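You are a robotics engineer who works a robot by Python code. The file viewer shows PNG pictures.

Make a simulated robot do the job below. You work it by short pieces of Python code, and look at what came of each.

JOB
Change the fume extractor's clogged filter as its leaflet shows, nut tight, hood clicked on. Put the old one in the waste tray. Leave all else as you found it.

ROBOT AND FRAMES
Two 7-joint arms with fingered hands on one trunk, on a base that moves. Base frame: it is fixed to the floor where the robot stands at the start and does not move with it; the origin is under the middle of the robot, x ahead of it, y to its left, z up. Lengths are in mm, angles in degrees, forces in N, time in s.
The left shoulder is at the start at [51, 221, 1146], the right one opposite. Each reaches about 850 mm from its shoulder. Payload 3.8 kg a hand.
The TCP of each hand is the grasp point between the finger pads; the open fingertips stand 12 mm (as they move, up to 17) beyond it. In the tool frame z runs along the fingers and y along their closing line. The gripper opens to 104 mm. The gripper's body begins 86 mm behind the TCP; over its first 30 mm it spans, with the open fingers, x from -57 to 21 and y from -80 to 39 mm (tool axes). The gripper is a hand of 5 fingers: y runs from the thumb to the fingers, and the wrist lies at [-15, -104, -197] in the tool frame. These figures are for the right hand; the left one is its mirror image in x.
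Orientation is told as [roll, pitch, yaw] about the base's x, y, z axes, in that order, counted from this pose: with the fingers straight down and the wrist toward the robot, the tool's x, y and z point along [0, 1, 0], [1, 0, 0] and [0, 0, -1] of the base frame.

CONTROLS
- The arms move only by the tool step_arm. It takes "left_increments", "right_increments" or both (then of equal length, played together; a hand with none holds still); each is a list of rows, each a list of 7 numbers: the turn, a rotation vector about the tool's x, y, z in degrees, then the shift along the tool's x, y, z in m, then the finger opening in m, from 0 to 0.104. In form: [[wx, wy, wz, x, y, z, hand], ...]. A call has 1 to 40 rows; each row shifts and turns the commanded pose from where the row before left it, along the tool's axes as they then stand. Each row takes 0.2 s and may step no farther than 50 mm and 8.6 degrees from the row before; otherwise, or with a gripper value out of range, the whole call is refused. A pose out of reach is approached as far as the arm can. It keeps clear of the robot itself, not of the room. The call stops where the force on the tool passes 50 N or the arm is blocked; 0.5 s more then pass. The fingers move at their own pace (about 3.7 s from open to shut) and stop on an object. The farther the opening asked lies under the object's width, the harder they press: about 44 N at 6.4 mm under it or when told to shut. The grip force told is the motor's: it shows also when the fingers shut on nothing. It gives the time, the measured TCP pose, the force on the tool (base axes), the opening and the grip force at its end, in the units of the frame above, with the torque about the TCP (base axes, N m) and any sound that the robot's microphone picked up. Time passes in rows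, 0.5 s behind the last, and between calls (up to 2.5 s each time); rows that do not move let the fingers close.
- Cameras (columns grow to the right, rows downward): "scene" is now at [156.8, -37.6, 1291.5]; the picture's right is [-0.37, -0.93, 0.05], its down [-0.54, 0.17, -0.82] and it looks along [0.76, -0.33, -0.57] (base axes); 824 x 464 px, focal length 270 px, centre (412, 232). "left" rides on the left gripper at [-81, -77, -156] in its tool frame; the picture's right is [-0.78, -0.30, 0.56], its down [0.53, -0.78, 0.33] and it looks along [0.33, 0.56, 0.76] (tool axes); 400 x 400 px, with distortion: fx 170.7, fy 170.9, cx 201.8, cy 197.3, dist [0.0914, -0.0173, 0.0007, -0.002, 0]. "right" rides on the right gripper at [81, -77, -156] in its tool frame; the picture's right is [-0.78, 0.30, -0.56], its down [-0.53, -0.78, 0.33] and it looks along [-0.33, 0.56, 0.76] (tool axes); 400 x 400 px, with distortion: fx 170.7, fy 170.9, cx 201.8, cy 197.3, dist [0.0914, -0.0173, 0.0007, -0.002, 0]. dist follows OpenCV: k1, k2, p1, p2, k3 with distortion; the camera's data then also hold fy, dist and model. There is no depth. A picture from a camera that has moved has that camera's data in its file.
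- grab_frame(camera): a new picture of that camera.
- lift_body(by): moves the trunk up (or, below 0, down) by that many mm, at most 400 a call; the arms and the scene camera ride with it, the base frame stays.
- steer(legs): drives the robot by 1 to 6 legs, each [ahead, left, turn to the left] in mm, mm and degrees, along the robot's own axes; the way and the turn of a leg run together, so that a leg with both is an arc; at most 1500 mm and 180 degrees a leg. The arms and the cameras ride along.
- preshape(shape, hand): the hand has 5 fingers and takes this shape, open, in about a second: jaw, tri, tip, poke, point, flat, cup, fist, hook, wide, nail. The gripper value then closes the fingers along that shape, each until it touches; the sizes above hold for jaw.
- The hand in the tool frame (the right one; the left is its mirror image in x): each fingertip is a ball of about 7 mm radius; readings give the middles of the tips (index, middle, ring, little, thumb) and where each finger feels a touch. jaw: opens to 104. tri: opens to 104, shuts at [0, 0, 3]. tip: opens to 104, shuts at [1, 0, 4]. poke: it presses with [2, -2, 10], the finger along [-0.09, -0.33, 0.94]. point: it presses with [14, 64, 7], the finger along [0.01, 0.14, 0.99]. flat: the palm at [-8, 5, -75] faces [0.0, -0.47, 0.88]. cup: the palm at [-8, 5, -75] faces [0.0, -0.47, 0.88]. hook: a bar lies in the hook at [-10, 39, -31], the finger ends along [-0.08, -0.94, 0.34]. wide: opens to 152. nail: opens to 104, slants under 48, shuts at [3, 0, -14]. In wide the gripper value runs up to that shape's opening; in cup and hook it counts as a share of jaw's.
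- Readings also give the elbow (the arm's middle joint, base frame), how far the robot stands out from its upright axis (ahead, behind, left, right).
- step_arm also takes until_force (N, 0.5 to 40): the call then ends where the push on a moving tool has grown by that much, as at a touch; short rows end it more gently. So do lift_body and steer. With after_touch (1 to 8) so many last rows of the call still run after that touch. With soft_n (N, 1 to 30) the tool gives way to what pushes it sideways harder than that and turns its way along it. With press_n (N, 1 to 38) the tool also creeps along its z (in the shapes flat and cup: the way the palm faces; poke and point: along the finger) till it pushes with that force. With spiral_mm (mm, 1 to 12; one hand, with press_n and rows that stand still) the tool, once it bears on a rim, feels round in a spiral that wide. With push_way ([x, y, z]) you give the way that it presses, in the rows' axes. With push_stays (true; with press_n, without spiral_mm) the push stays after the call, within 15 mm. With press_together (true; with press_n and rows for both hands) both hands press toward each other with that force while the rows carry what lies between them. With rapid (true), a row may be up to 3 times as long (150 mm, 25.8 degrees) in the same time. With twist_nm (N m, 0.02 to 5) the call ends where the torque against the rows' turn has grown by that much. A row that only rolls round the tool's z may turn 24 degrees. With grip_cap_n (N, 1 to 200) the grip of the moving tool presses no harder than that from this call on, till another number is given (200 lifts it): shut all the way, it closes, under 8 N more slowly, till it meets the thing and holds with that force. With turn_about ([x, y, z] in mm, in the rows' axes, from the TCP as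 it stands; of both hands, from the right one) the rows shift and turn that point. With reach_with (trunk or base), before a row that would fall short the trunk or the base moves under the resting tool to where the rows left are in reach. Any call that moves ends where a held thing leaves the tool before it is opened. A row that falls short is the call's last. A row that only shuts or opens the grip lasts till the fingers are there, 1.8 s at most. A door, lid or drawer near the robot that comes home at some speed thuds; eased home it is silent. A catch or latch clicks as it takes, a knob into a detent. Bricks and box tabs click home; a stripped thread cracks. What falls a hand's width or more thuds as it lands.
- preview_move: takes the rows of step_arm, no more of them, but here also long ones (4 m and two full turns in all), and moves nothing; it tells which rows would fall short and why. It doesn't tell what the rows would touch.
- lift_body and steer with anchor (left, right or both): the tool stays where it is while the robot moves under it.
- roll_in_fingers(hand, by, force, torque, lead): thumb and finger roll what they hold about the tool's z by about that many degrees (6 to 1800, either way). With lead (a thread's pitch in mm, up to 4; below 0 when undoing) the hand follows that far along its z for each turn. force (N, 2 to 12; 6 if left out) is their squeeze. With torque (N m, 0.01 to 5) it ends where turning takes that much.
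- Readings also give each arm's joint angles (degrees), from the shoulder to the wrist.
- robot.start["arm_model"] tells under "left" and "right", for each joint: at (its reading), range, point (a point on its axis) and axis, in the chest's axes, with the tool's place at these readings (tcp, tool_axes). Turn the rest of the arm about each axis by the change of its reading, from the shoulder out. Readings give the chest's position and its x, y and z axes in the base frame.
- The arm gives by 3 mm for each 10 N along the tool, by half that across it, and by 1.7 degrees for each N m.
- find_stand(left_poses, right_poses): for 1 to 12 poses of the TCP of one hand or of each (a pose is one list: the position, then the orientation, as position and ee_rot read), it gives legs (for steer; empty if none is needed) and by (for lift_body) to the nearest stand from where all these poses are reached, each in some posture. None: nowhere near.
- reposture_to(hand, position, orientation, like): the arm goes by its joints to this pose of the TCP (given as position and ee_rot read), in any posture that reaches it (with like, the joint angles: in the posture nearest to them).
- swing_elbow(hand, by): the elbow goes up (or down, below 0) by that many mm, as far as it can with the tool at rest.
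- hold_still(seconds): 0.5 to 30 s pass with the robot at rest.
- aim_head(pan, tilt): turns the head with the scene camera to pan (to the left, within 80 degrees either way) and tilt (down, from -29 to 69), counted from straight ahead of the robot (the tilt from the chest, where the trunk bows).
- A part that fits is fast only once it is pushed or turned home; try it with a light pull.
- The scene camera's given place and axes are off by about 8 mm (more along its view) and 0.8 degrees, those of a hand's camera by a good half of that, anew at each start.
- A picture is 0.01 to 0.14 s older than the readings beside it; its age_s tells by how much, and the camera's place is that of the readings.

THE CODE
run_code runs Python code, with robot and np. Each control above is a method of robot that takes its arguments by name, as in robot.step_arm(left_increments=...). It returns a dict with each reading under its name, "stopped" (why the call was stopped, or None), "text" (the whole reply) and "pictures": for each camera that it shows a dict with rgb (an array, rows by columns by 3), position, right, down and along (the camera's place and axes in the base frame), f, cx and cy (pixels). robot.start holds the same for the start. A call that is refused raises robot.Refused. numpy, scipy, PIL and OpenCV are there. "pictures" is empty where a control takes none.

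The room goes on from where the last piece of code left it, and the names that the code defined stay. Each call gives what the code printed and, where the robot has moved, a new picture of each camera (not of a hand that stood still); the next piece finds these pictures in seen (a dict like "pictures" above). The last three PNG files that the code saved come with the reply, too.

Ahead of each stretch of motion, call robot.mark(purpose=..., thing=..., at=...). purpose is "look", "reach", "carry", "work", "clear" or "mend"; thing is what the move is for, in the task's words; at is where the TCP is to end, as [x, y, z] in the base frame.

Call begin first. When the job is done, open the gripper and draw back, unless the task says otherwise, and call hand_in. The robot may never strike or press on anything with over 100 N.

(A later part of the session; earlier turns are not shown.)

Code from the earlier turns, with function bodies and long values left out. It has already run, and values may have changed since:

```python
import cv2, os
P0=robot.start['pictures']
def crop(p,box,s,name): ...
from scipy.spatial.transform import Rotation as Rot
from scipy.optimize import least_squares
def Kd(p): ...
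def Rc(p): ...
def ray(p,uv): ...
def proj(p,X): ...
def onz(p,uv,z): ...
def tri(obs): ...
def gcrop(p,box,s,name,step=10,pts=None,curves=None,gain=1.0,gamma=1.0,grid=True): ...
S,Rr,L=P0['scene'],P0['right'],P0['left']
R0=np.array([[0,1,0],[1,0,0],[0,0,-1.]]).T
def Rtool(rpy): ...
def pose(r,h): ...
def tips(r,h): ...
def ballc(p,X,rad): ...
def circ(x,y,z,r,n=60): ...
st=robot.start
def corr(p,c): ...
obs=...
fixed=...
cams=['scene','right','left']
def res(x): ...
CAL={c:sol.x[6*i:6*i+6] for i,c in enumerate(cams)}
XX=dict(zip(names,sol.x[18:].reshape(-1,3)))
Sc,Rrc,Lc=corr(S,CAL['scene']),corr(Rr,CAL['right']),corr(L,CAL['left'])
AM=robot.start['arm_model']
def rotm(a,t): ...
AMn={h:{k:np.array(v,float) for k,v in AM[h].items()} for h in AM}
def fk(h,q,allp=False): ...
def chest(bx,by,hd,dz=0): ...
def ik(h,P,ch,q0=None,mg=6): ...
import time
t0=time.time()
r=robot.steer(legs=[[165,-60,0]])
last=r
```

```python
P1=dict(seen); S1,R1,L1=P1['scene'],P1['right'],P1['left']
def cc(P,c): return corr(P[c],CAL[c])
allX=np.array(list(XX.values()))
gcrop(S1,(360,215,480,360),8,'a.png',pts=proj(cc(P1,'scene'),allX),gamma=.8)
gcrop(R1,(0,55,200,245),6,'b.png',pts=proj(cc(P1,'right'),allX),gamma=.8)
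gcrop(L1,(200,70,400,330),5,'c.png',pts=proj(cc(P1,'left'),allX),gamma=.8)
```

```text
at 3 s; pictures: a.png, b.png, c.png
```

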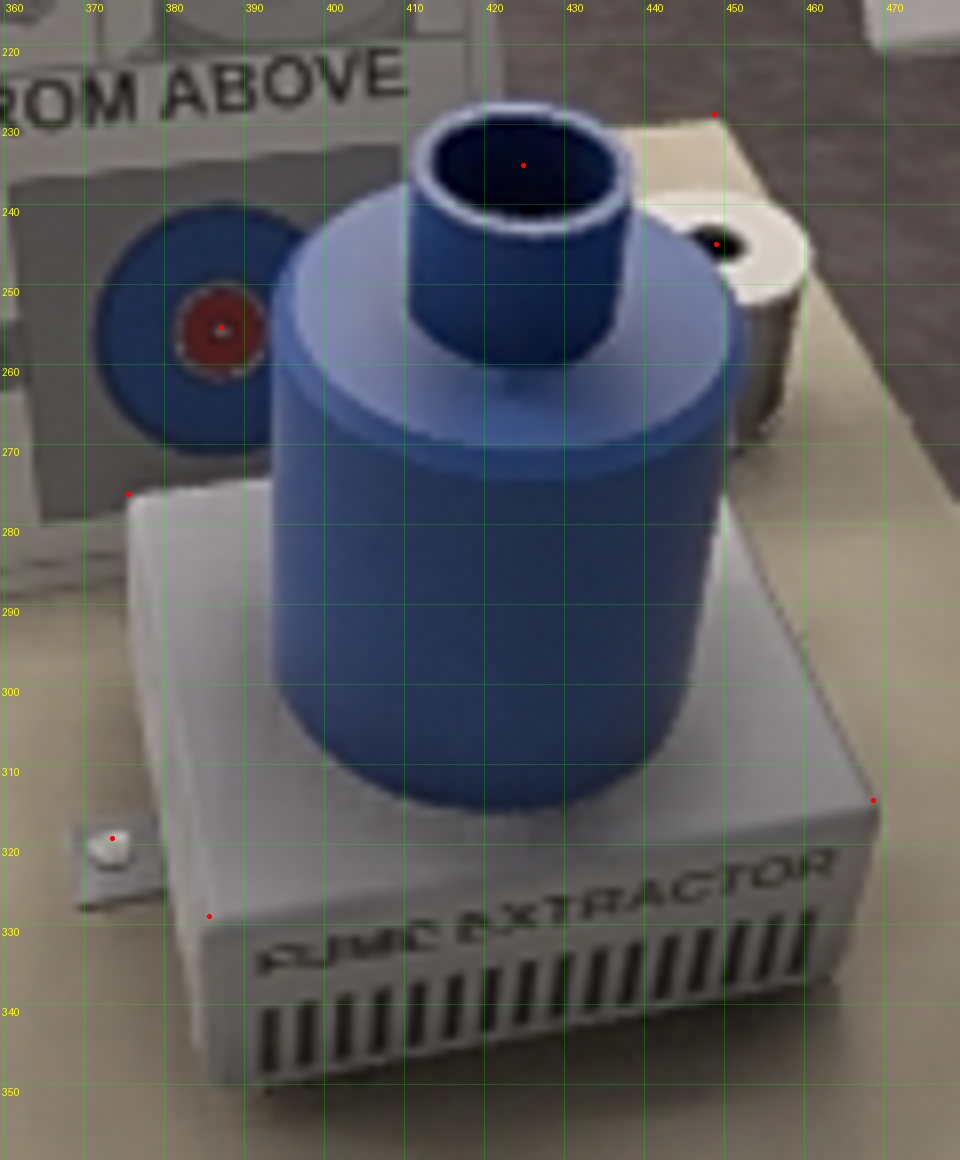

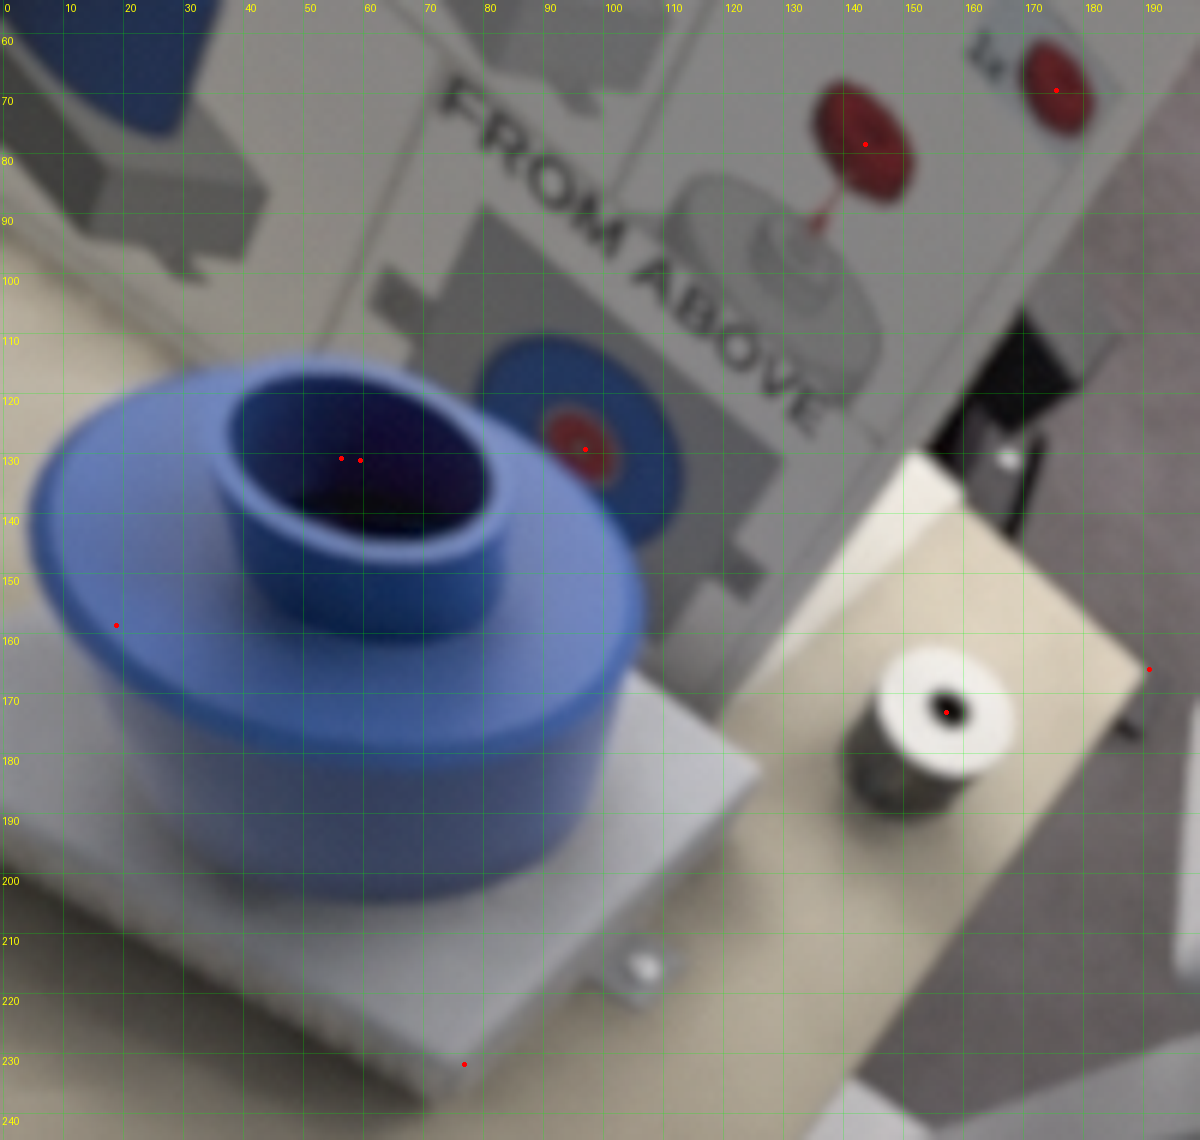

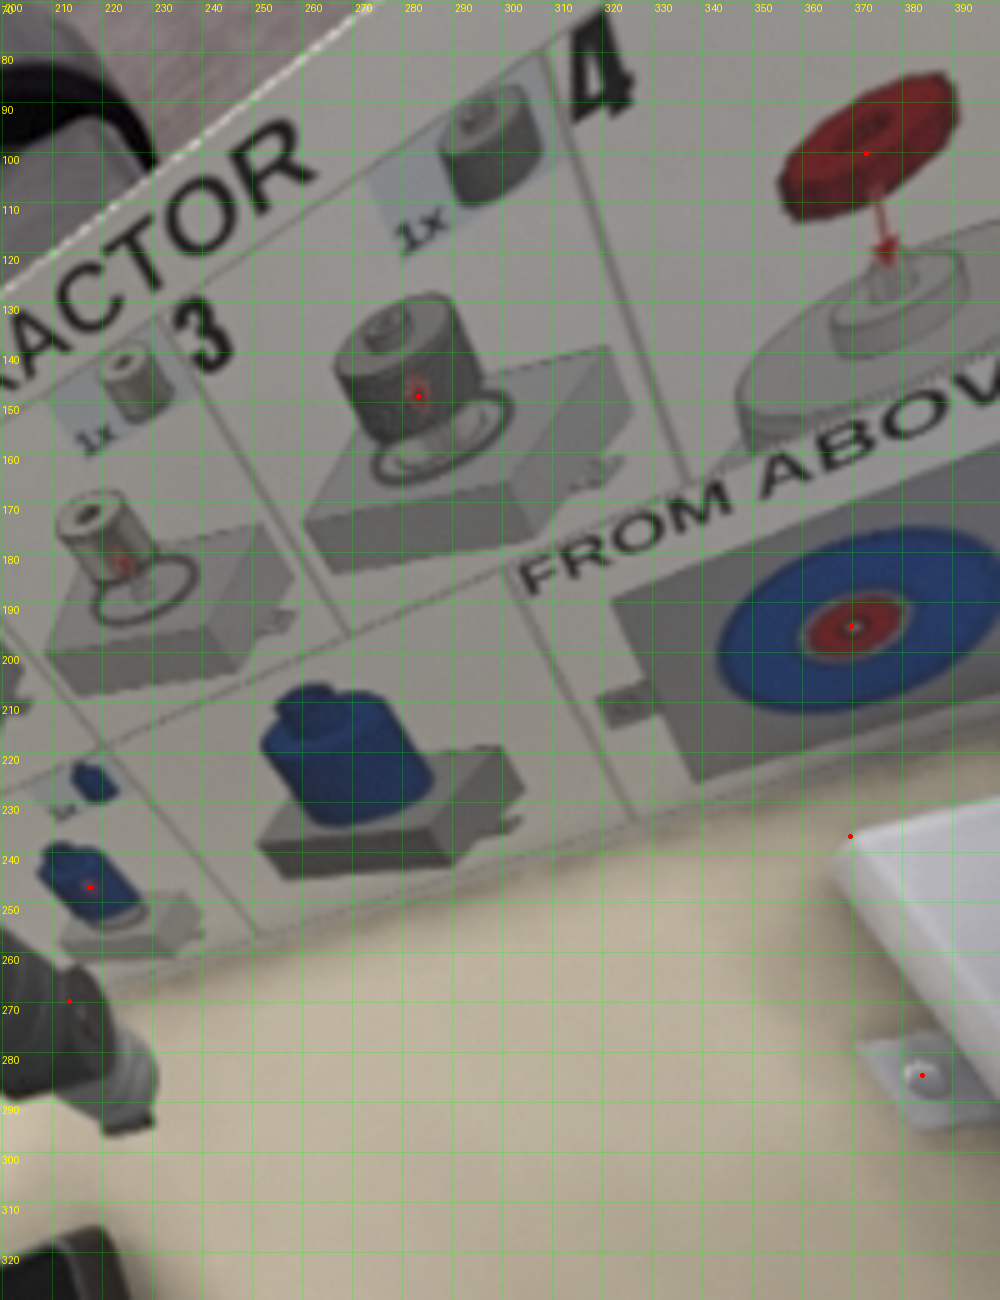

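```python
from scipy.ndimage import map_coordinates, gaussian_filter, gaussian_filter1d
def edges(p,C,sign,w=3,chan=None,ang=None,n=48,thr=3):
    # subpixel edge points near projected horizontal circle C=(x,y,z,r); sign>0: brighter outward
    t=np.linspace(0,2*np.pi,n,endpoint=False) if ang is None else np.radians(np.linspace(ang[0],ang[1],n))
    f=lambda t,r:proj(p,np.c_[C[0]+r*np.cos(t),C[1]+r*np.sin(t),np.full(len(t),C[2])])
    u=f(t,C[3]); tg=f(t+.01,C[3])-u; nr=np.c_[tg[:,1],-tg[:,0]]; nr/=np.linalg.norm(nr,axis=1)[:,None]
    nr*=np.sign(np.sum(nr*(f(t,C[3]+.5)-u),axis=1))[:,None]
    a=p['rgb'].astype(float); g=a.mean(2) if chan is None else a@np.array(chan,float)
    s=np.arange(-w,w+.01,.1); out=[]
    for ui,ni in zip(u,nr):
        q=ui+s[:,None]*ni
        if q.min()<1 or q[:,0].max()>g.shape[1]-2 or q[:,1].max()>g.shape[0]-2: continue
        v=map_coordinates(g,[q[:,1],q[:,0]],order=1); d=gaussian_filter1d(v,6,order=1,mode='nearest')*10
        d=np.abs(d) if sign==0 else d*sign
        k=np.argmax(d)
        if d[k]>thr and 3<k<len(s)-4: out.append(q[k])
    return np.array(out)
def cdist(p,C,pts):
    K,d=Kd(p); x=cv2.undistortPointsIter(np.array(pts,float)[:,None],K,d,None,None,(3,30,1e-9))[:,0]
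    v=np.c_[x,np.ones(len(x))]@Rc(p).T; o=np.array(p['position']); Y=o+v*((C[2]-o[2])/v[:,2])[:,None]
    t=np.arctan2(Y[:,1]-C[1],Y[:,0]-C[0])
    f=lambda t:proj(p,np.c_[C[0]+C[3]*np.cos(t),C[1]+C[3]*np.sin(t),np.full(len(t),C[2])])
    u=f(t); tg=f(t+.01)-u; nr=np.c_[tg[:,1],-tg[:,0]]; nr/=np.linalg.norm(nr,axis=1)[:,None]
    return np.sum((np.array(pts)-u)*nr,axis=1)
obs.pop('neck'); 
for k in ('boxFL','boxFR','boxBL'): obs.pop(k)
add={'newtop':[('scene',S1,(449,245.1)),('right',R1,(157.5,172.6))],
'tabBR':[('scene',S1,(449.5,229.2)),('right',R1,(191,166.5))],
'tabFR':[('scene',S1,(556.5,403.5)),('right',R1,(54,351))],
'leafdot':[('scene',S1,(387.3,255.8)),('right',R1,(96.3,129)),('left',L1,(370.3,194.9))],
'leafnut':[('right',R1,(143.5,78.3)),('left',L1,(373,99.3))],
'leafnut2':[('right',R1,(175.8,69.3))],
'leafarr5':[('left',L1,(217.3,247))],'leafarr3':[('left',L1,(283,148.5))],
'screwL':[('scene',S1,(373,320.2)),('left',L1,(384,284.7))]}
for k in add: obs[k]+=add[k]
obs['screwR']=[('right',Rr,(163,176.8)),('right',R1,(107,215.8))]
C0=(634.4,-257.2,1045.4,18.5)
CIR={'neck':dict(x=np.array(C0),obs=[(c,P[c],edges(cc(P,c),C0,+1,w=2.5)) for P in (P0,P1) for c in ('scene','right')])}
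def bundle(verbose=True):
    global CAL,XX
    names=list(obs); cn=list(CIR); n=len(names)
    def res(x):
        C={c:x[6*i:6*i+6] for i,c in enumerate(cams)}; X=dict(zip(names,x[18:18+3*n].reshape(-1,3))); Q=dict(zip(cn,x[18+3*n:].reshape(-1,4)))
        cache={}
        def g(c,p):
            if id(p) not in cache: cache[id(p)]=corr(p,C[c])
            return cache[id(p)]
        r=[C['scene']/[4,4,7,.5,.5,.5],C['right']/[2.3,2.3,4,.28,.28,.28],C['left']/[2.3,2.3,4,.28,.28,.28]]
        for k in names:
            for c,p,uv in obs[k]: r.append((proj(g(c,p),X[k])[0]-uv)/.5)
        for c,p,uv,Y in fixed: r.append((proj(g(c,p),Y)[0]-uv)/.8)
        for k in cn:
            for c,p,pts in CIR[k]['obs']: r.append(cdist(g(c,p),Q[k],pts)/.3*np.sqrt(6/len(pts)))
        r.append([(X['tabBR'][2]-X['tabFR'][2])/.5,(X['tabFL'][2]-X['tabFR'][2])/.5,(X['screwL'][2]-X['screwR'][2])/.5])
        return np.concatenate(r)
    x0=np.r_[np.concatenate([CAL[c] for c in cams]),np.concatenate([tri([(corr(p,CAL[c]),uv) for c,p,uv in obs[k]])[0] for k in names]),np.concatenate([CIR[k]['x'] for k in cn])]
    sol=least_squares(res,x0,loss='soft_l1',max_nfev=25)
    CAL={c:sol.x[6*i:6*i+6] for i,c in enumerate(cams)}; XX=dict(zip(names,sol.x[18:18+3*n].reshape(-1,3)))
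    sd=np.sqrt(np.diag(np.linalg.inv(sol.jac.T@sol.jac)))
    for k,v,s in zip(cn,sol.x[18+3*n:].reshape(-1,4),sd[18+3*n:].reshape(-1,4)): CIR[k]['x']=v; print(k,v,s,[round(float(np.sqrt(np.mean(cdist(corr(p,CAL[c]),v,pts)**2))),2) for c,p,pts in CIR[k]['obs']])
    print(CAL,sd[:18])
    if verbose:
        for k in names: print(k,XX[k],[ tuple(map(float,(proj(corr(p,CAL[c]),XX[k])[0]-uv).round(1))) for c,p,uv in obs[k]])
bundle()
# motion helpers
CMD={h:pose(last,h) for h in ('left','right')}; GR={'left':104.,'right':104.}
def mkrows(start,poses,grips):
    p,R=start; rows=[]
    for (q,Q),g in zip(poses,grips):
        rows.append([*map(float,np.degrees(Rot.from_matrix(R.T@Q).as_rotvec())),*map(float,R.T@(q-p)/1000),float(g)/1000]); p,R=q,Q
    return rows
def path(h,wps,rpy=None,v=35,w=7,blend=40,start=None,rot=(0,1),ease=True):
    p0,Rs=CMD[h] if start is None else start
    Re=Rs if rpy is None else (Rtool(rpy) if np.ndim(rpy)==1 else rpy)
    W=[np.array(p0,float)]+[np.array(x,float) for x in wps]; pts=[W[0]]
    for i in range(1,len(W)-1):
        a,b=W[i-1]-W[i],W[i+1]-W[i]; la,lb=np.linalg.norm(a),np.linalg.norm(b); d=min(blend,la/2,lb/2)
        for t in np.linspace(0,1,12): pts.append(W[i]+(1-t)**2*a/la*d+t**2*b/lb*d)
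    pts=np.array(pts+[W[-1]]); s=np.r_[0,np.cumsum(np.linalg.norm(np.diff(pts,axis=0),axis=1)+1e-9)]
    rv=Rot.from_matrix(Rs.T@Re).as_rotvec(); n=int(np.ceil(max(s[-1]/v,np.degrees(np.linalg.norm(rv))/w/(rot[1]-rot[0]),1)))
    wt=np.r_[.5,np.ones(n-1),.6,.25] if (ease and n>2) else np.ones(n)
    u=np.cumsum(wt)/wt.sum()
    return [(np.array([np.interp(x*s[-1],s,pts[:,k]) for k in range(3)]),Rs@Rot.from_rotvec(rv*np.clip((x-rot[0])/(rot[1]-rot[0]),0,1)).as_matrix()) for x in u]
def show(r,h=None):
    o={'left':'right_','right':'left_'}.get(h,'#')
    print('\n'.join(l for l in r['text'].split('\n') if not l.startswith((o,'trunk','robot x','stands','chest','head pan')))); print('stopped:',r['stopped']); print()
def plan(h,wps,rpy=None,g=None,**k):
    ps=path(h,wps,rpy,**k); g=GR[h] if g is None else g
    return ps,mkrows(k.get('start') or CMD[h],ps,[g]*len(ps))
def prev(h,wps,rpy=None,g=None,**k):
    ps,rows=plan(h,wps,rpy,g,**k); print(len(rows),robot.preview_move(**{h+'_increments':rows})['text'])
def go(h,wps,rpy=None,g=None,opt={},still=0,**k):
    global last
    ps,rows=plan(h,wps,rpy,g,**k); rows+= [[0,0,0,0,0,0,rows[-1][6]]]*still
    r=robot.step_arm(**{h+'_increments':rows},**opt); last=r; GR[h]=rows[-1][6]*1000
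    CMD[h]=pose(r,h) if (r['stopped'] or 'press_n' in opt or 'soft_n' in opt) else ps[-1]
    show(r,h); return r
prev('left',[[670,-195,1115],[635,-257,1075]],[0,0,-50],g=72)
prev('left',[[670,-195,1115],[635,-257,1028],[635,-257,1160],[640,0,1100],[640,0,970]],[0,0,-50],g=72,rot=(0,.3),v=45)
```

```text
neck [ 634.1  -258.33 1047.64   17.89] [1.06 0.84 1.2  0.13] [0.34, 0.44, 0.14, 0.3]
{'scene': array([ 7.28,  0.01,  6.51,  0.16, -0.77,  0.06]), 'right': array([-0.84,  0.95,  0.98,  0.14,  0.42,  0.39]), 'left': array([1.69, 4.56, 1.71, 0.34, 0.23, 0.17])} [1.6  1.02 1.49 0.13 0.15 0.12 1.21 0.82 1.46 0.12 0.2  0.13 1.37 1.12 1.41 0.18 0.27 0.14]
screwL [ 650.09 -172.89  857.81] [(0.1, 0.2), (-0.4, -0.1), (0.2, -0.2), (0.1, 0.1)]
newtop [ 753.67 -380.51  913.92] [(-0.1, -0.1), (0.0, -0.1), (-0.1, -0.0), (0.0, 0.3)]
tabBR [ 895.31 -464.25  851.53] [(0.8, 0.1), (-0.2, -0.1), (0.0, -0.1), (-0.1, -0.3)]
tabFR [ 418.3  -399.69  851.56] [(0.2, 0.2), (-1.0, 0.4), (-0.0, -1.3), (-0.0, -0.0)]
tabFL [511.91 309.18 851.61] [(-0.1, 0.1), (0.2, -0.1)]
leafBL [774.7  103.16 854.42] [(-0.3, -0.6), (0.1, -0.2), (-0.2, 0.4)]
leafTR [ 872.09 -332.04 1118.47] [(-0.1, -0.9), (-0.2, 0.3)]
leafdot [ 761.   -233.54  913.36] [(0.0, 0.0), (0.0, -0.1), (-0.3, -0.1), (0.3, 0.1), (-0.0, 0.3)]
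leafnut [ 827.46 -266.69 1036.46] [(-0.2, 0.0), (-0.1, -0.2), (-0.0, 0.0), (0.4, -0.0), (0.0, 0.4)]
leafnut2 [ 846.86 -304.8  1080.66] [(-0.0, -0.0), (0.0, 0.0), (-0.0, 0.0)]
leafarr5 [799.6   40.98 917.75] [(-0.1, 0.4), (-0.0, 0.0), (0.3, -0.3), (0.1, 0.1)]
leafarr3 [ 841.25 -167.26 1036.68] [(-0.1, 0.2), (-0.1, -0.0), (0.1, -0.1), (0.1, 0.0)]
screwR [ 626.63 -344.48  857.82] [(0.0, 0.1), (-0.0, -0.1)]
10 every row is in reach
left fingertips at the last pose, as now bent (base frame): [[668.0, -306.0, 1071.0], [682.0, -296.0, 1070.0], [695.0, -285.0, 1074.0], [705.0, -274.0, 1093.0], [597.0, -212.0, 1072.0]]
26 every row is in reach
left fingertips at the last pose, as now bent (base frame): [[673.0, -49.0, 966.0], [687.0, -38.0, 965.0], [700.0, -28.0, 969.0], [710.0, -16.0, 988.0], [602.0, 45.0, 967.0]]
at 3 s; pictures: scene
```

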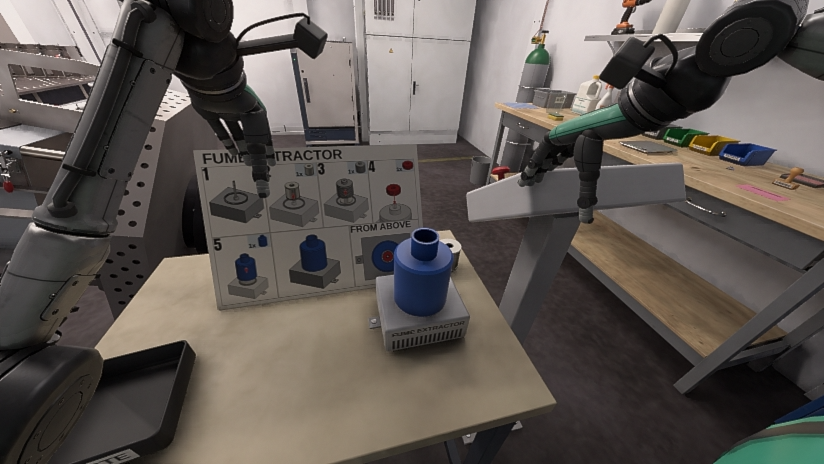

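```python
robot.mark(purpose="reach",thing="hood",at=[634,-258,1030])
r=robot.preshape(shape='tri',hand='left'); show(r,'left')
r=go('left',[[640,-248,1118],[634.1,-258.3,1072]],[0,0,-50],g=70,blend=30)
```

```text
t: 3.5
left_position: [759.9, -41.9, 1121.1]
left_ee_rot: [-0.1, 0.0, 0.1]
left_wrist_force: [0.7, 0.2, 0.4]
left_wrist_torque: [-0.04, -0.03, -0.02]
left_grip_width: 101.8
left_grasp_force: 0.1
left_shape: tri
left_fingertips: [[-9.4, 57.6, 2.8], [9.5, 58.7, 4.6], [25.8, -6.6, -52.1], [36.8, -9.3, -56.7], [-0.1, -59.0, 2.3]]
left_joint angles: [79.5, -2.7, -29.5, 81.3, 15.2, -112.4, 32.2]
left_elbow: [499.0, 130.3, 1077.0]
stopped: None

t: 6.1
left_position: [634.5, -260.1, 1069.7]
left_ee_rot: [0.3, 0.0, -49.8]
left_wrist_force: [0.3, 0.5, -1.0]
left_wrist_torque: [-0.01, -0.02, -0.04]
left_grip_width: 71.5
left_grasp_force: 0.1
left_shape: tri
left_fingertips: [[-8.0, 42.3, 3.2], [8.9, 42.4, 3.8], [25.9, -7.0, -55.6], [36.8, -8.0, -62.3], [0.5, -43.4, 2.3]]
left_joint angles: [97.5, -0.9, -68.9, 82.1, 67.0, -79.1, 30.5]
left_elbow: [506.9, 127.9, 1152.4]
left joints allow a turn about the tool's z of: [70.0, -80.0]
stopped: None
at 6 s; pictures: scene, left
```

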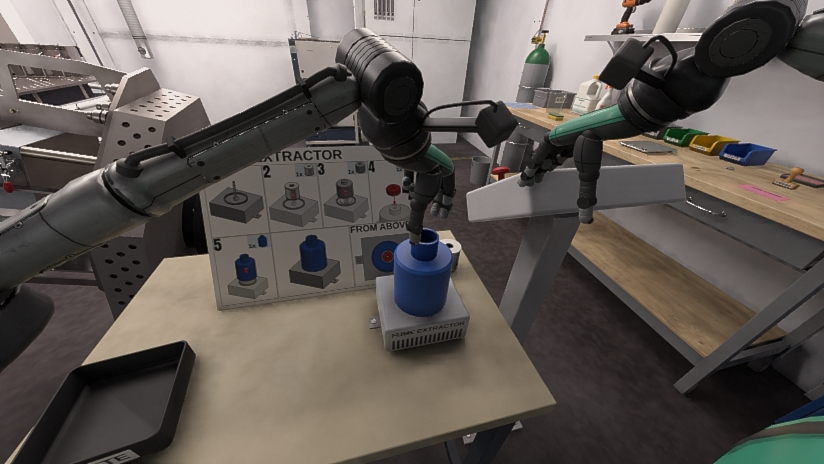

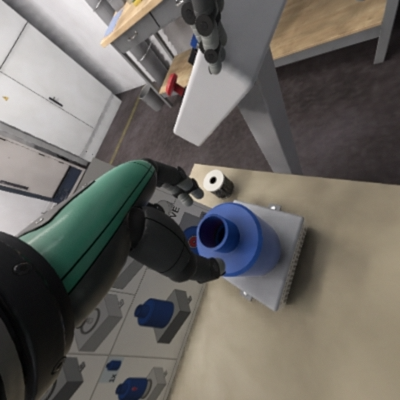

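```python
def grab():
    P={}
    for c in cams:
        r=robot.grab_frame(camera=c); P[c]=r['pictures'][c]
    return P,r
P2,r=grab(); print(r['text'])
# tool pose from hand camera pose
TC={}
for h in ('left','right'):
    p,R=pose(st,h); TC[h]=(R.T@(P0[h]['position']-p),R.T@Rc(P0[h]))
def toolpose(P,h):
    R=Rc(P[h])@TC[h][1].T; return P[h]['position']-R@TC[h][0],R
def rpy(R): return Rot.from_matrix(R@R0.T).as_euler('xyz',degrees=True)
def tipsP(P,h,r=None):
    p,R=toolpose(P,h); return p+np.array((r or last)[h+'_fingertips'])@R.T
print(TC)
for h in ('left','right'): print(toolpose(P2,h)[0],rpy(toolpose(P2,h)[1]))
def view(P,c,X,half,name,curves=None,px=900,**k):
    p=cc(P,c); u,v=proj(p,X)[0]; u,v=int(u),int(v)
    gcrop(p,(u-half,v-half,u+half,v+half),px/(2*half),name,curves=curves,grid=False,**k)
cv=[circ(*CIR['neck']['x'])]
for c,n,hf in zip(cams,'abc',(60,70,80)):
    view(P2,c,[634,-258,1050],hf,n+'.png',curves=cv+[ballc(cc(P2,c),X,7) for X in tipsP(P2,'left')[[0,1,4]]],gamma=.75,pts=proj(cc(P2,c),np.array(list(XX.values()))))
```

```text
taken
{'left': (array([ -80.47,  -77.2 , -155.16]), array([[-0.77,  0.53,  0.34],
       [-0.3 , -0.78,  0.55],
       [ 0.56,  0.33,  0.76]])), 'right': (array([  80.7 ,  -77.13, -155.03]), array([[-0.78, -0.54, -0.33],
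       [ 0.3 , -0.78,  0.55],
       [-0.56,  0.33,  0.76]]))}
[ 634.09 -260.58 1071.41] [  0.11   0.07 -49.9 ]
[ 583.4  -435.18 1116.03] [ 0.07 -0.12  0.03]
at 6 s; pictures: a.png, b.png, c.png
```

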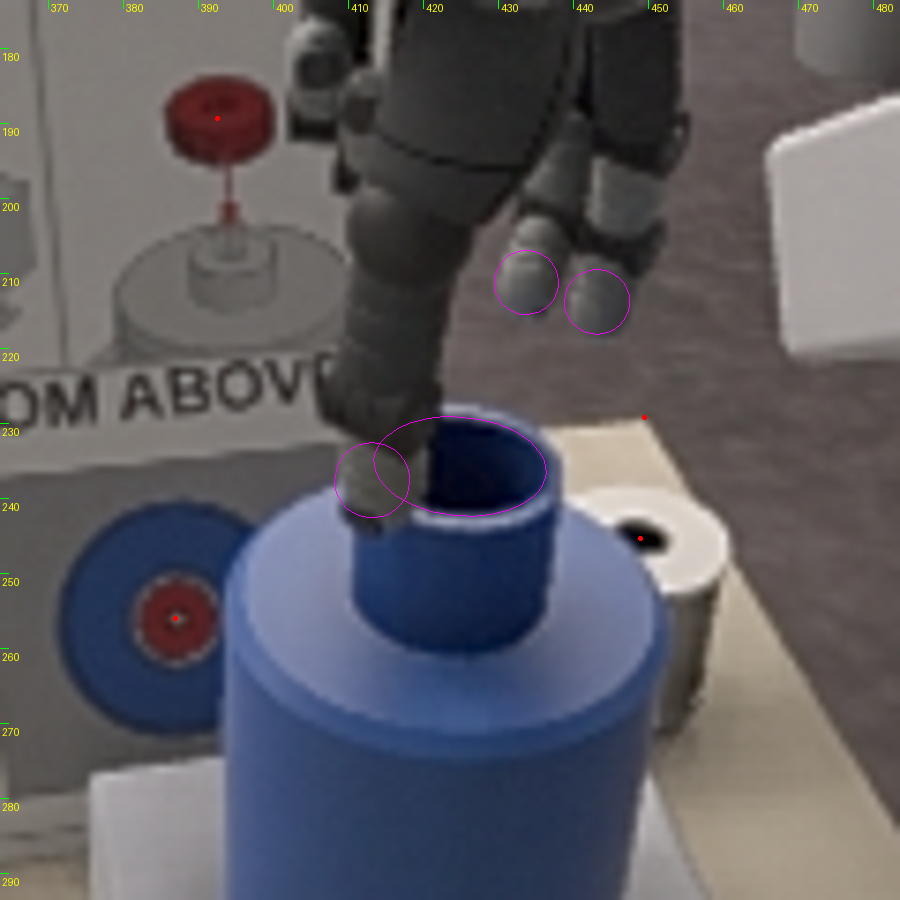

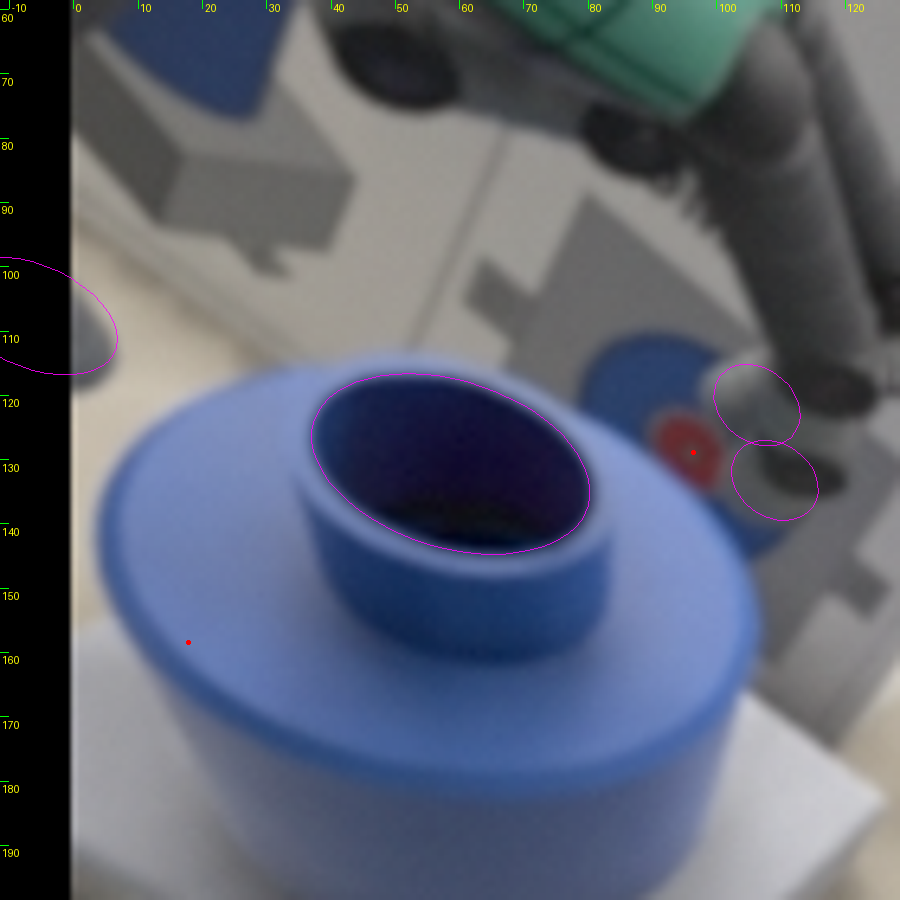

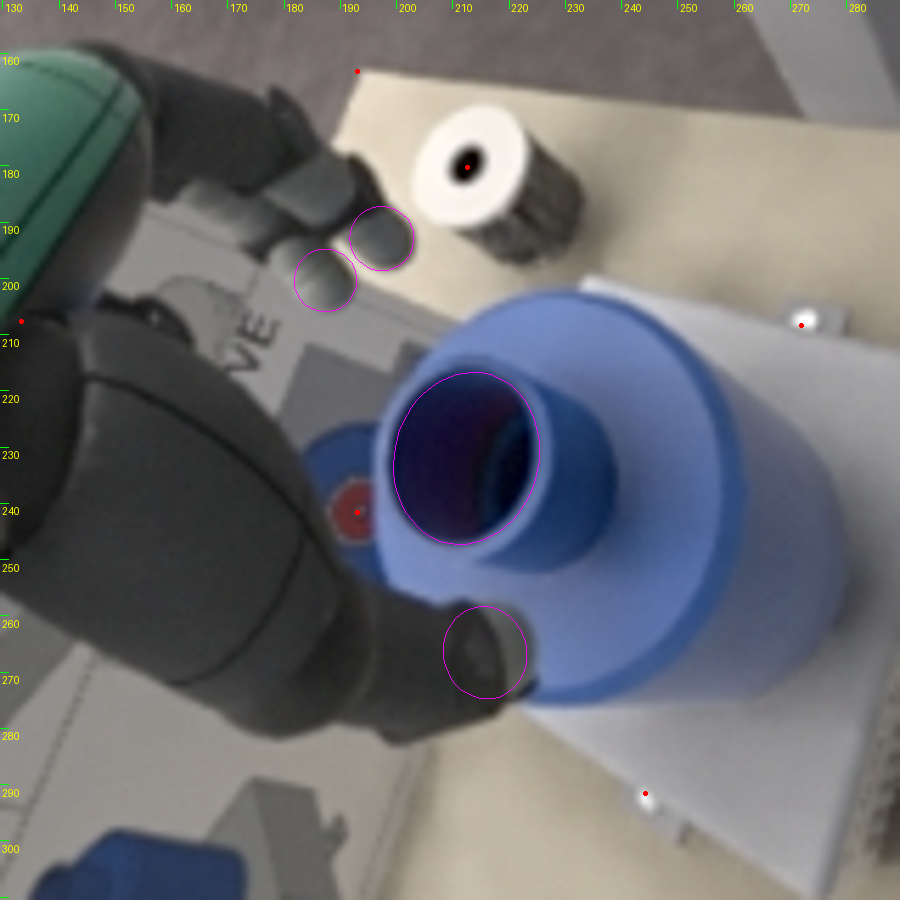

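```python
L2=P2['left']
CIR['neck']['obs'].append(('left',L2,edges(cc(P2,'left'),CIR['neck']['x'],+1,w=2)))
obs['newtop'].append(('left',L2,(212.4,179.5))); obs['screwR'].append(('left',L2,(272.7,207.7))); obs['leafdot'].append(('left',L2,(193.3,241.6))); obs['tabBR'].append(('left',L2,(193.6,162.6)))
fixed+=[('left',L2,(197.2,192.5),tipsP(P2,'left')[0]),('left',L2,(187.3,200),tipsP(P2,'left')[1]),('scene',P2['scene'],(433.9,211.7),tipsP(P2,'left')[1]),('scene',P2['scene'],(443.5,214),tipsP(P2,'left')[0])]
bundle(False)
AX=CIR['neck']['x'][:2].copy()
CMD['left']=(np.array([634.3,-259.9,1070.7]),Rtool([0.15,0,-49.9]))
r=go('left',[[*AX,1031]],[0,0,-50],g=62,v=15)
def grip(h,g,n=1,**opt):
    global last
    r=robot.step_arm(**{h+'_increments':[[0,0,0,0,0,0,g/1000]]*n},**opt); GR[h]=g; last=r; show(r,h); return r
r=grip('left',0,2,grip_cap_n=40)
```

```text
neck [ 634.18 -258.02 1048.08   18.03] [0.91 0.54 1.06 0.11] [0.37, 0.51, 0.14, 0.22, 0.23]
{'scene': array([ 6.24, -0.52,  5.77,  0.13, -0.68,  0.01]), 'right': array([-0.42,  0.37,  0.14,  0.06,  0.39,  0.34]), 'left': array([2.69, 5.22, 1.39, 0.36, 0.1 , 0.13])} [1.28 0.95 1.15 0.12 0.13 0.1  1.09 0.68 1.27 0.1  0.17 0.11 0.76 0.75 1.13 0.14 0.16 0.11]
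t: 7.5
left_position: [634.7, -257.3, 1029.9]
left_ee_rot: [0.2, 0.1, -50.2]
left_wrist_force: [-0.5, 0.3, -0.1]
left_wrist_torque: [-0.01, -0.03, 0.02]
left_grip_width: 63.0
left_grasp_force: 0.1
left_shape: tri
left_fingertips: [[-7.9, 37.5, 4.3], [9.2, 38.3, 4.5], [25.9, -7.0, -55.6], [35.2, -8.6, -62.0], [-0.1, -38.8, 3.0]]
left_joint angles: [93.3, 0.9, -71.4, 85.0, 64.0, -76.3, 31.1]
left_elbow: [508.7, 135.9, 1130.2]
left joints allow a turn about the tool's z of: [80.0, -80.0]
stopped: None

t: 10.5
left_position: [634.7, -257.2, 1030.0]
left_ee_rot: [0.2, 0.1, -50.2]
left_wrist_force: [1.5, -1.3, -0.6]
left_mean force: [0.3, -0.46, 0.08]
left_wrist_torque: [0.01, 0.02, 0.0]
left_grip_width: 30.4
left_grasp_force: 27.8
left_shape: tri
left_fingertips: [[-10.2, 25.0, 5.0], [8.7, 26.4, 3.4], [25.3, -6.0, -65.1], [36.7, -6.2, -69.4], [-0.6, -23.9, 3.1]]
left_touch: [[-8.5, 21.9, 4.2], [7.4, 21.8, 4.3], -, -, [-0.3, -20.7, 2.3]]
left_joint angles: [93.3, 1.0, -71.4, 85.1, 64.0, -76.3, 31.1]
left_elbow: [507.2, 140.8, 1132.8]
left joints allow a turn about the tool's z of: [80.0, -80.0]
stopped: None
at 11 s; pictures: scene, left
```

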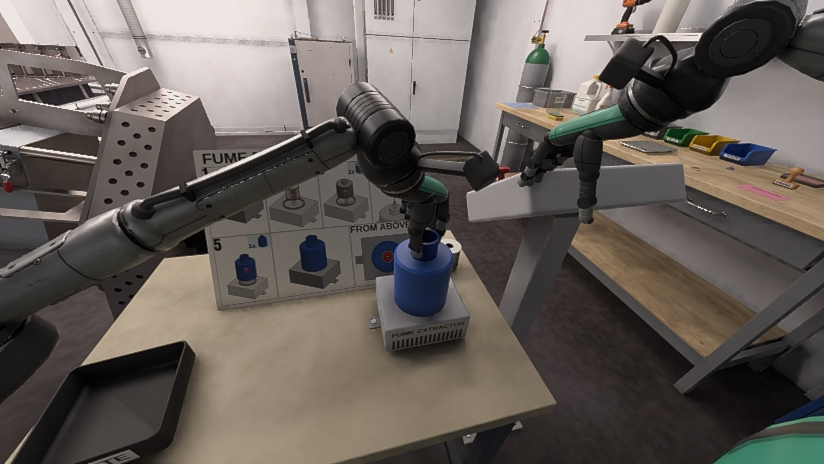

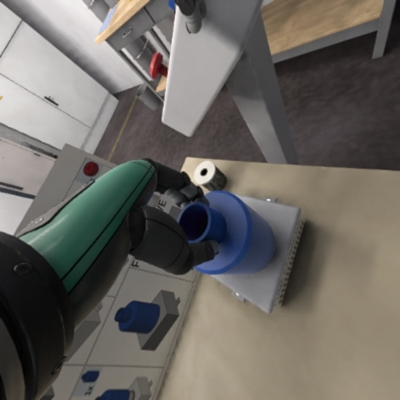

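```python
P3,_=grab(); HOOD_GRASP=CMD['left']
robot.mark(purpose="work",thing="hood",at=[634,-258,1056])
r=go('left',[[*AX,1056]],v=4,ease=False,opt=dict(until_force=36))
P4,_=grab()
view(P4,'scene',[634,-258,1000],70,'a.png',gamma=.75)
view(P4,'right',[634,-258,1000],80,'b.png',gamma=.75)
```

```text
t: 12.5
left_position: [633.8, -255.6, 1057.2]
left_ee_rot: [-0.2, 0.0, -50.2]
left_wrist_force: [-0.3, 0.4, -1.2]
left_wrist_torque: [0.01, -0.02, -0.02]
left_grip_width: 27.2
left_grasp_force: 40.1
left_shape: tri
left_fingertips: [[-11.3, 26.0, 3.7], [7.0, 26.2, 4.3], [24.9, -4.5, -66.2], [36.2, -5.5, -71.2], [-1.3, -25.3, 3.0]]
left_touch: [[-9.1, 20.6, 4.1], [6.2, 21.7, 2.6], -, -, [-0.6, -19.7, 3.5]]
left_joint angles: [95.3, 0.3, -69.1, 83.9, 65.9, -78.4, 30.5]
left_elbow: [506.0, 138.6, 1139.8]
left joints allow a turn about the tool's z of: [80.0, -80.0]
heard: pop
stopped: None
at 12 s; pictures: scene, left, a.png, b.png
```

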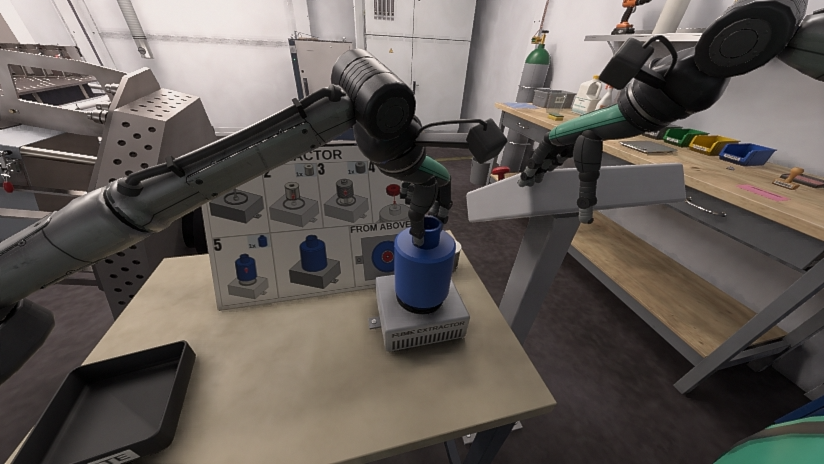

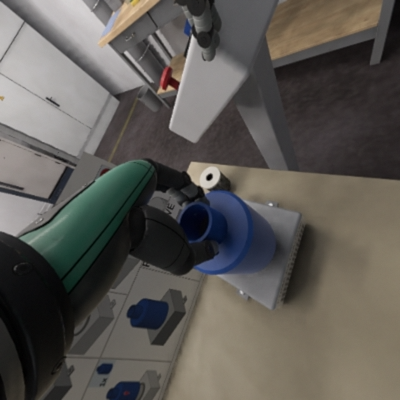

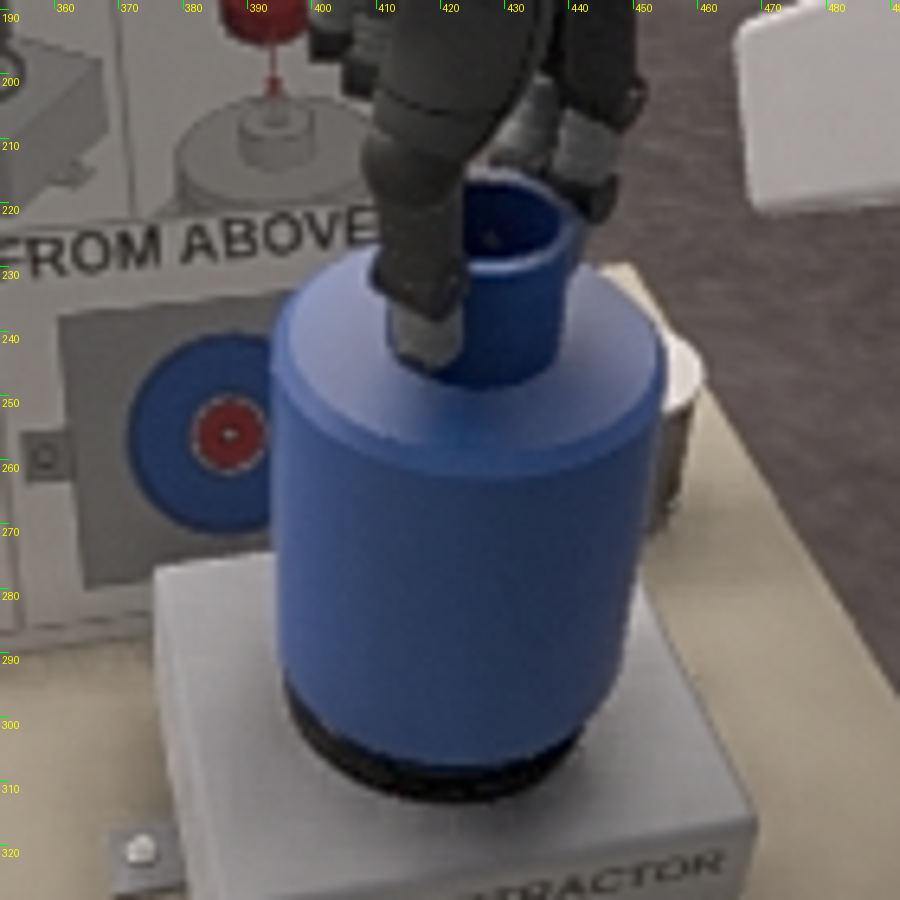

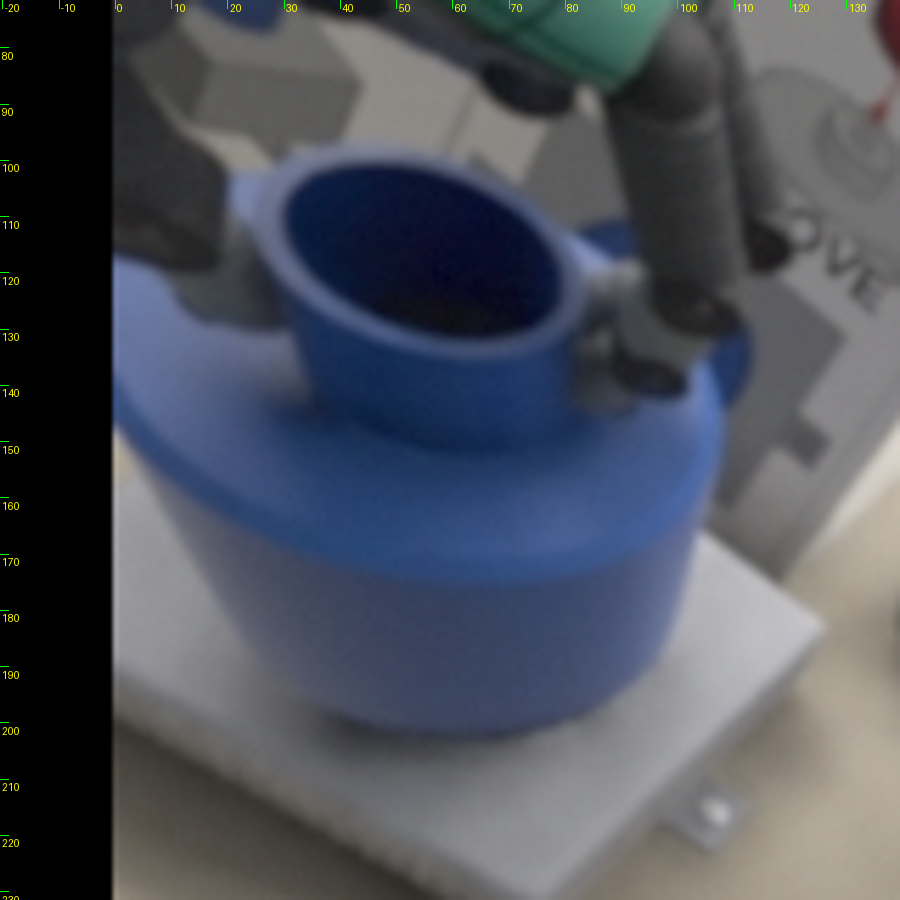

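```python
HP=np.array([655,-5.])
wps=[[*AX,1172],[*HP,1150],[*HP,990]]
ps,rows=plan('left',wps,[0,0,-35],v=28,blend=35,rot=(.25,.8))
t=robot.preview_move(left_increments=rows)['text']; print(t)
if t.startswith('every row'):
    robot.mark(purpose="carry",thing="hood",at=[655,-5,975])
    r=go('left',wps,[0,0,-35],v=28,blend=35,rot=(.25,.8))
    if not r['stopped']:
        r=go('left',[[*HP,966]],v=2.5,ease=False,opt=dict(until_force=3))
```

```text
every row is in reach
left fingertips at the last pose, as now bent (base frame): [[670.0, -27.0, 986.0], [681.0, -13.0, 986.0], [667.0, 19.0, 1056.0], [673.0, 29.0, 1061.0], [635.0, 10.0, 987.0]]
t: 17.1
left_position: [655.2, -3.5, 988.9]
left_ee_rot: [-0.2, 0.4, -35.2]
left_wrist_force: [-1.2, -0.3, -0.9]
left_wrist_torque: [-0.02, 0.01, -0.02]
left_grip_width: 25.9
left_grasp_force: 39.8
left_shape: tri
left_fingertips: [[-13.6, 22.7, 4.2], [9.6, 25.3, 3.7], [24.9, -4.5, -66.2], [36.2, -5.5, -71.2], [-3.3, -23.7, 3.5]]
left_touch: [[-11.0, 19.0, 4.2], [8.1, 22.3, 3.6], -, -, [-2.3, -19.3, 3.0]]
left_joint angles: [84.4, 46.0, -67.9, 116.5, 67.1, -73.8, 33.2]
left_elbow: [426.6, 352.3, 1104.6]
left joints allow a turn about the tool's z of: [180.0, -150.0]
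stopped: None

t: 19.6
left_position: [654.9, -3.4, 971.5]
left_ee_rot: [-0.3, 0.3, -35.2]
left_wrist_force: [-0.6, -0.4, -0.6]
left_wrist_torque: [-0.02, -0.02, -0.03]
left_grip_width: 26.7
left_grasp_force: 40.3
left_shape: tri
left_fingertips: [[-9.6, 23.7, 3.7], [10.0, 26.5, 3.9], [24.9, -4.5, -66.2], [36.2, -5.5, -71.2], [1.0, -24.5, 3.4]]
left_touch: [[-8.0, 20.7, 4.5], [8.2, 23.1, 3.8], -, -, [0.7, -20.2, 2.9]]
left_joint angles: [82.4, 46.3, -68.7, 116.7, 65.1, -72.1, 33.2]
left_elbow: [431.9, 353.3, 1094.9]
left joints allow a turn about the tool's z of: [190.0, -150.0]
stopped in row 10 (left hand): the force on the tool changed by as much as was asked; the commanded pose now lies on the row's line, as far along as the tool got
stopped: stopped in row 10 (left hand): the force on the tool changed by as much as was asked; the commanded pose now lies on the row's line, as far along as the tool got
at 20 s; pictures: scene, left
```

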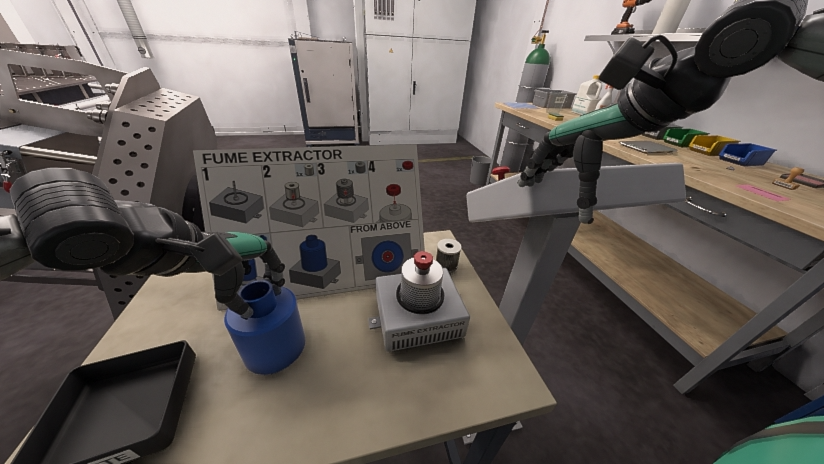

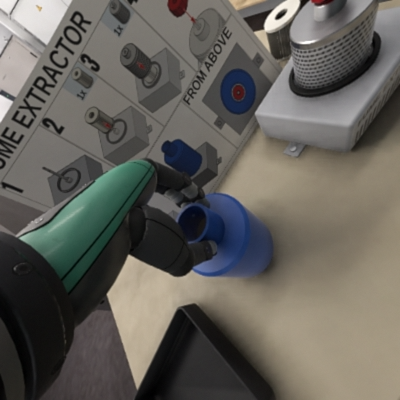

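```python
P5,_=grab()
cv=[circ(*AX,1005,14),circ(*AX,997,14),circ(*AX,978,33),circ(*AX,908,33),circ(*AX,920,44)]
view(P5,'scene',[634,-258,960],42,'a.png',gamma=.85,curves=cv,px=1000,step=5)
view(P5,'right',[634,-258,980],48,'b.png',gamma=.85,curves=cv,px=1000,step=5)
gcrop(cc(P5,'left'),(250,0,400,160),7,'c.png',curves=cv,grid=False)
```

```text
at 20 s; pictures: a.png, b.png, c.png
```

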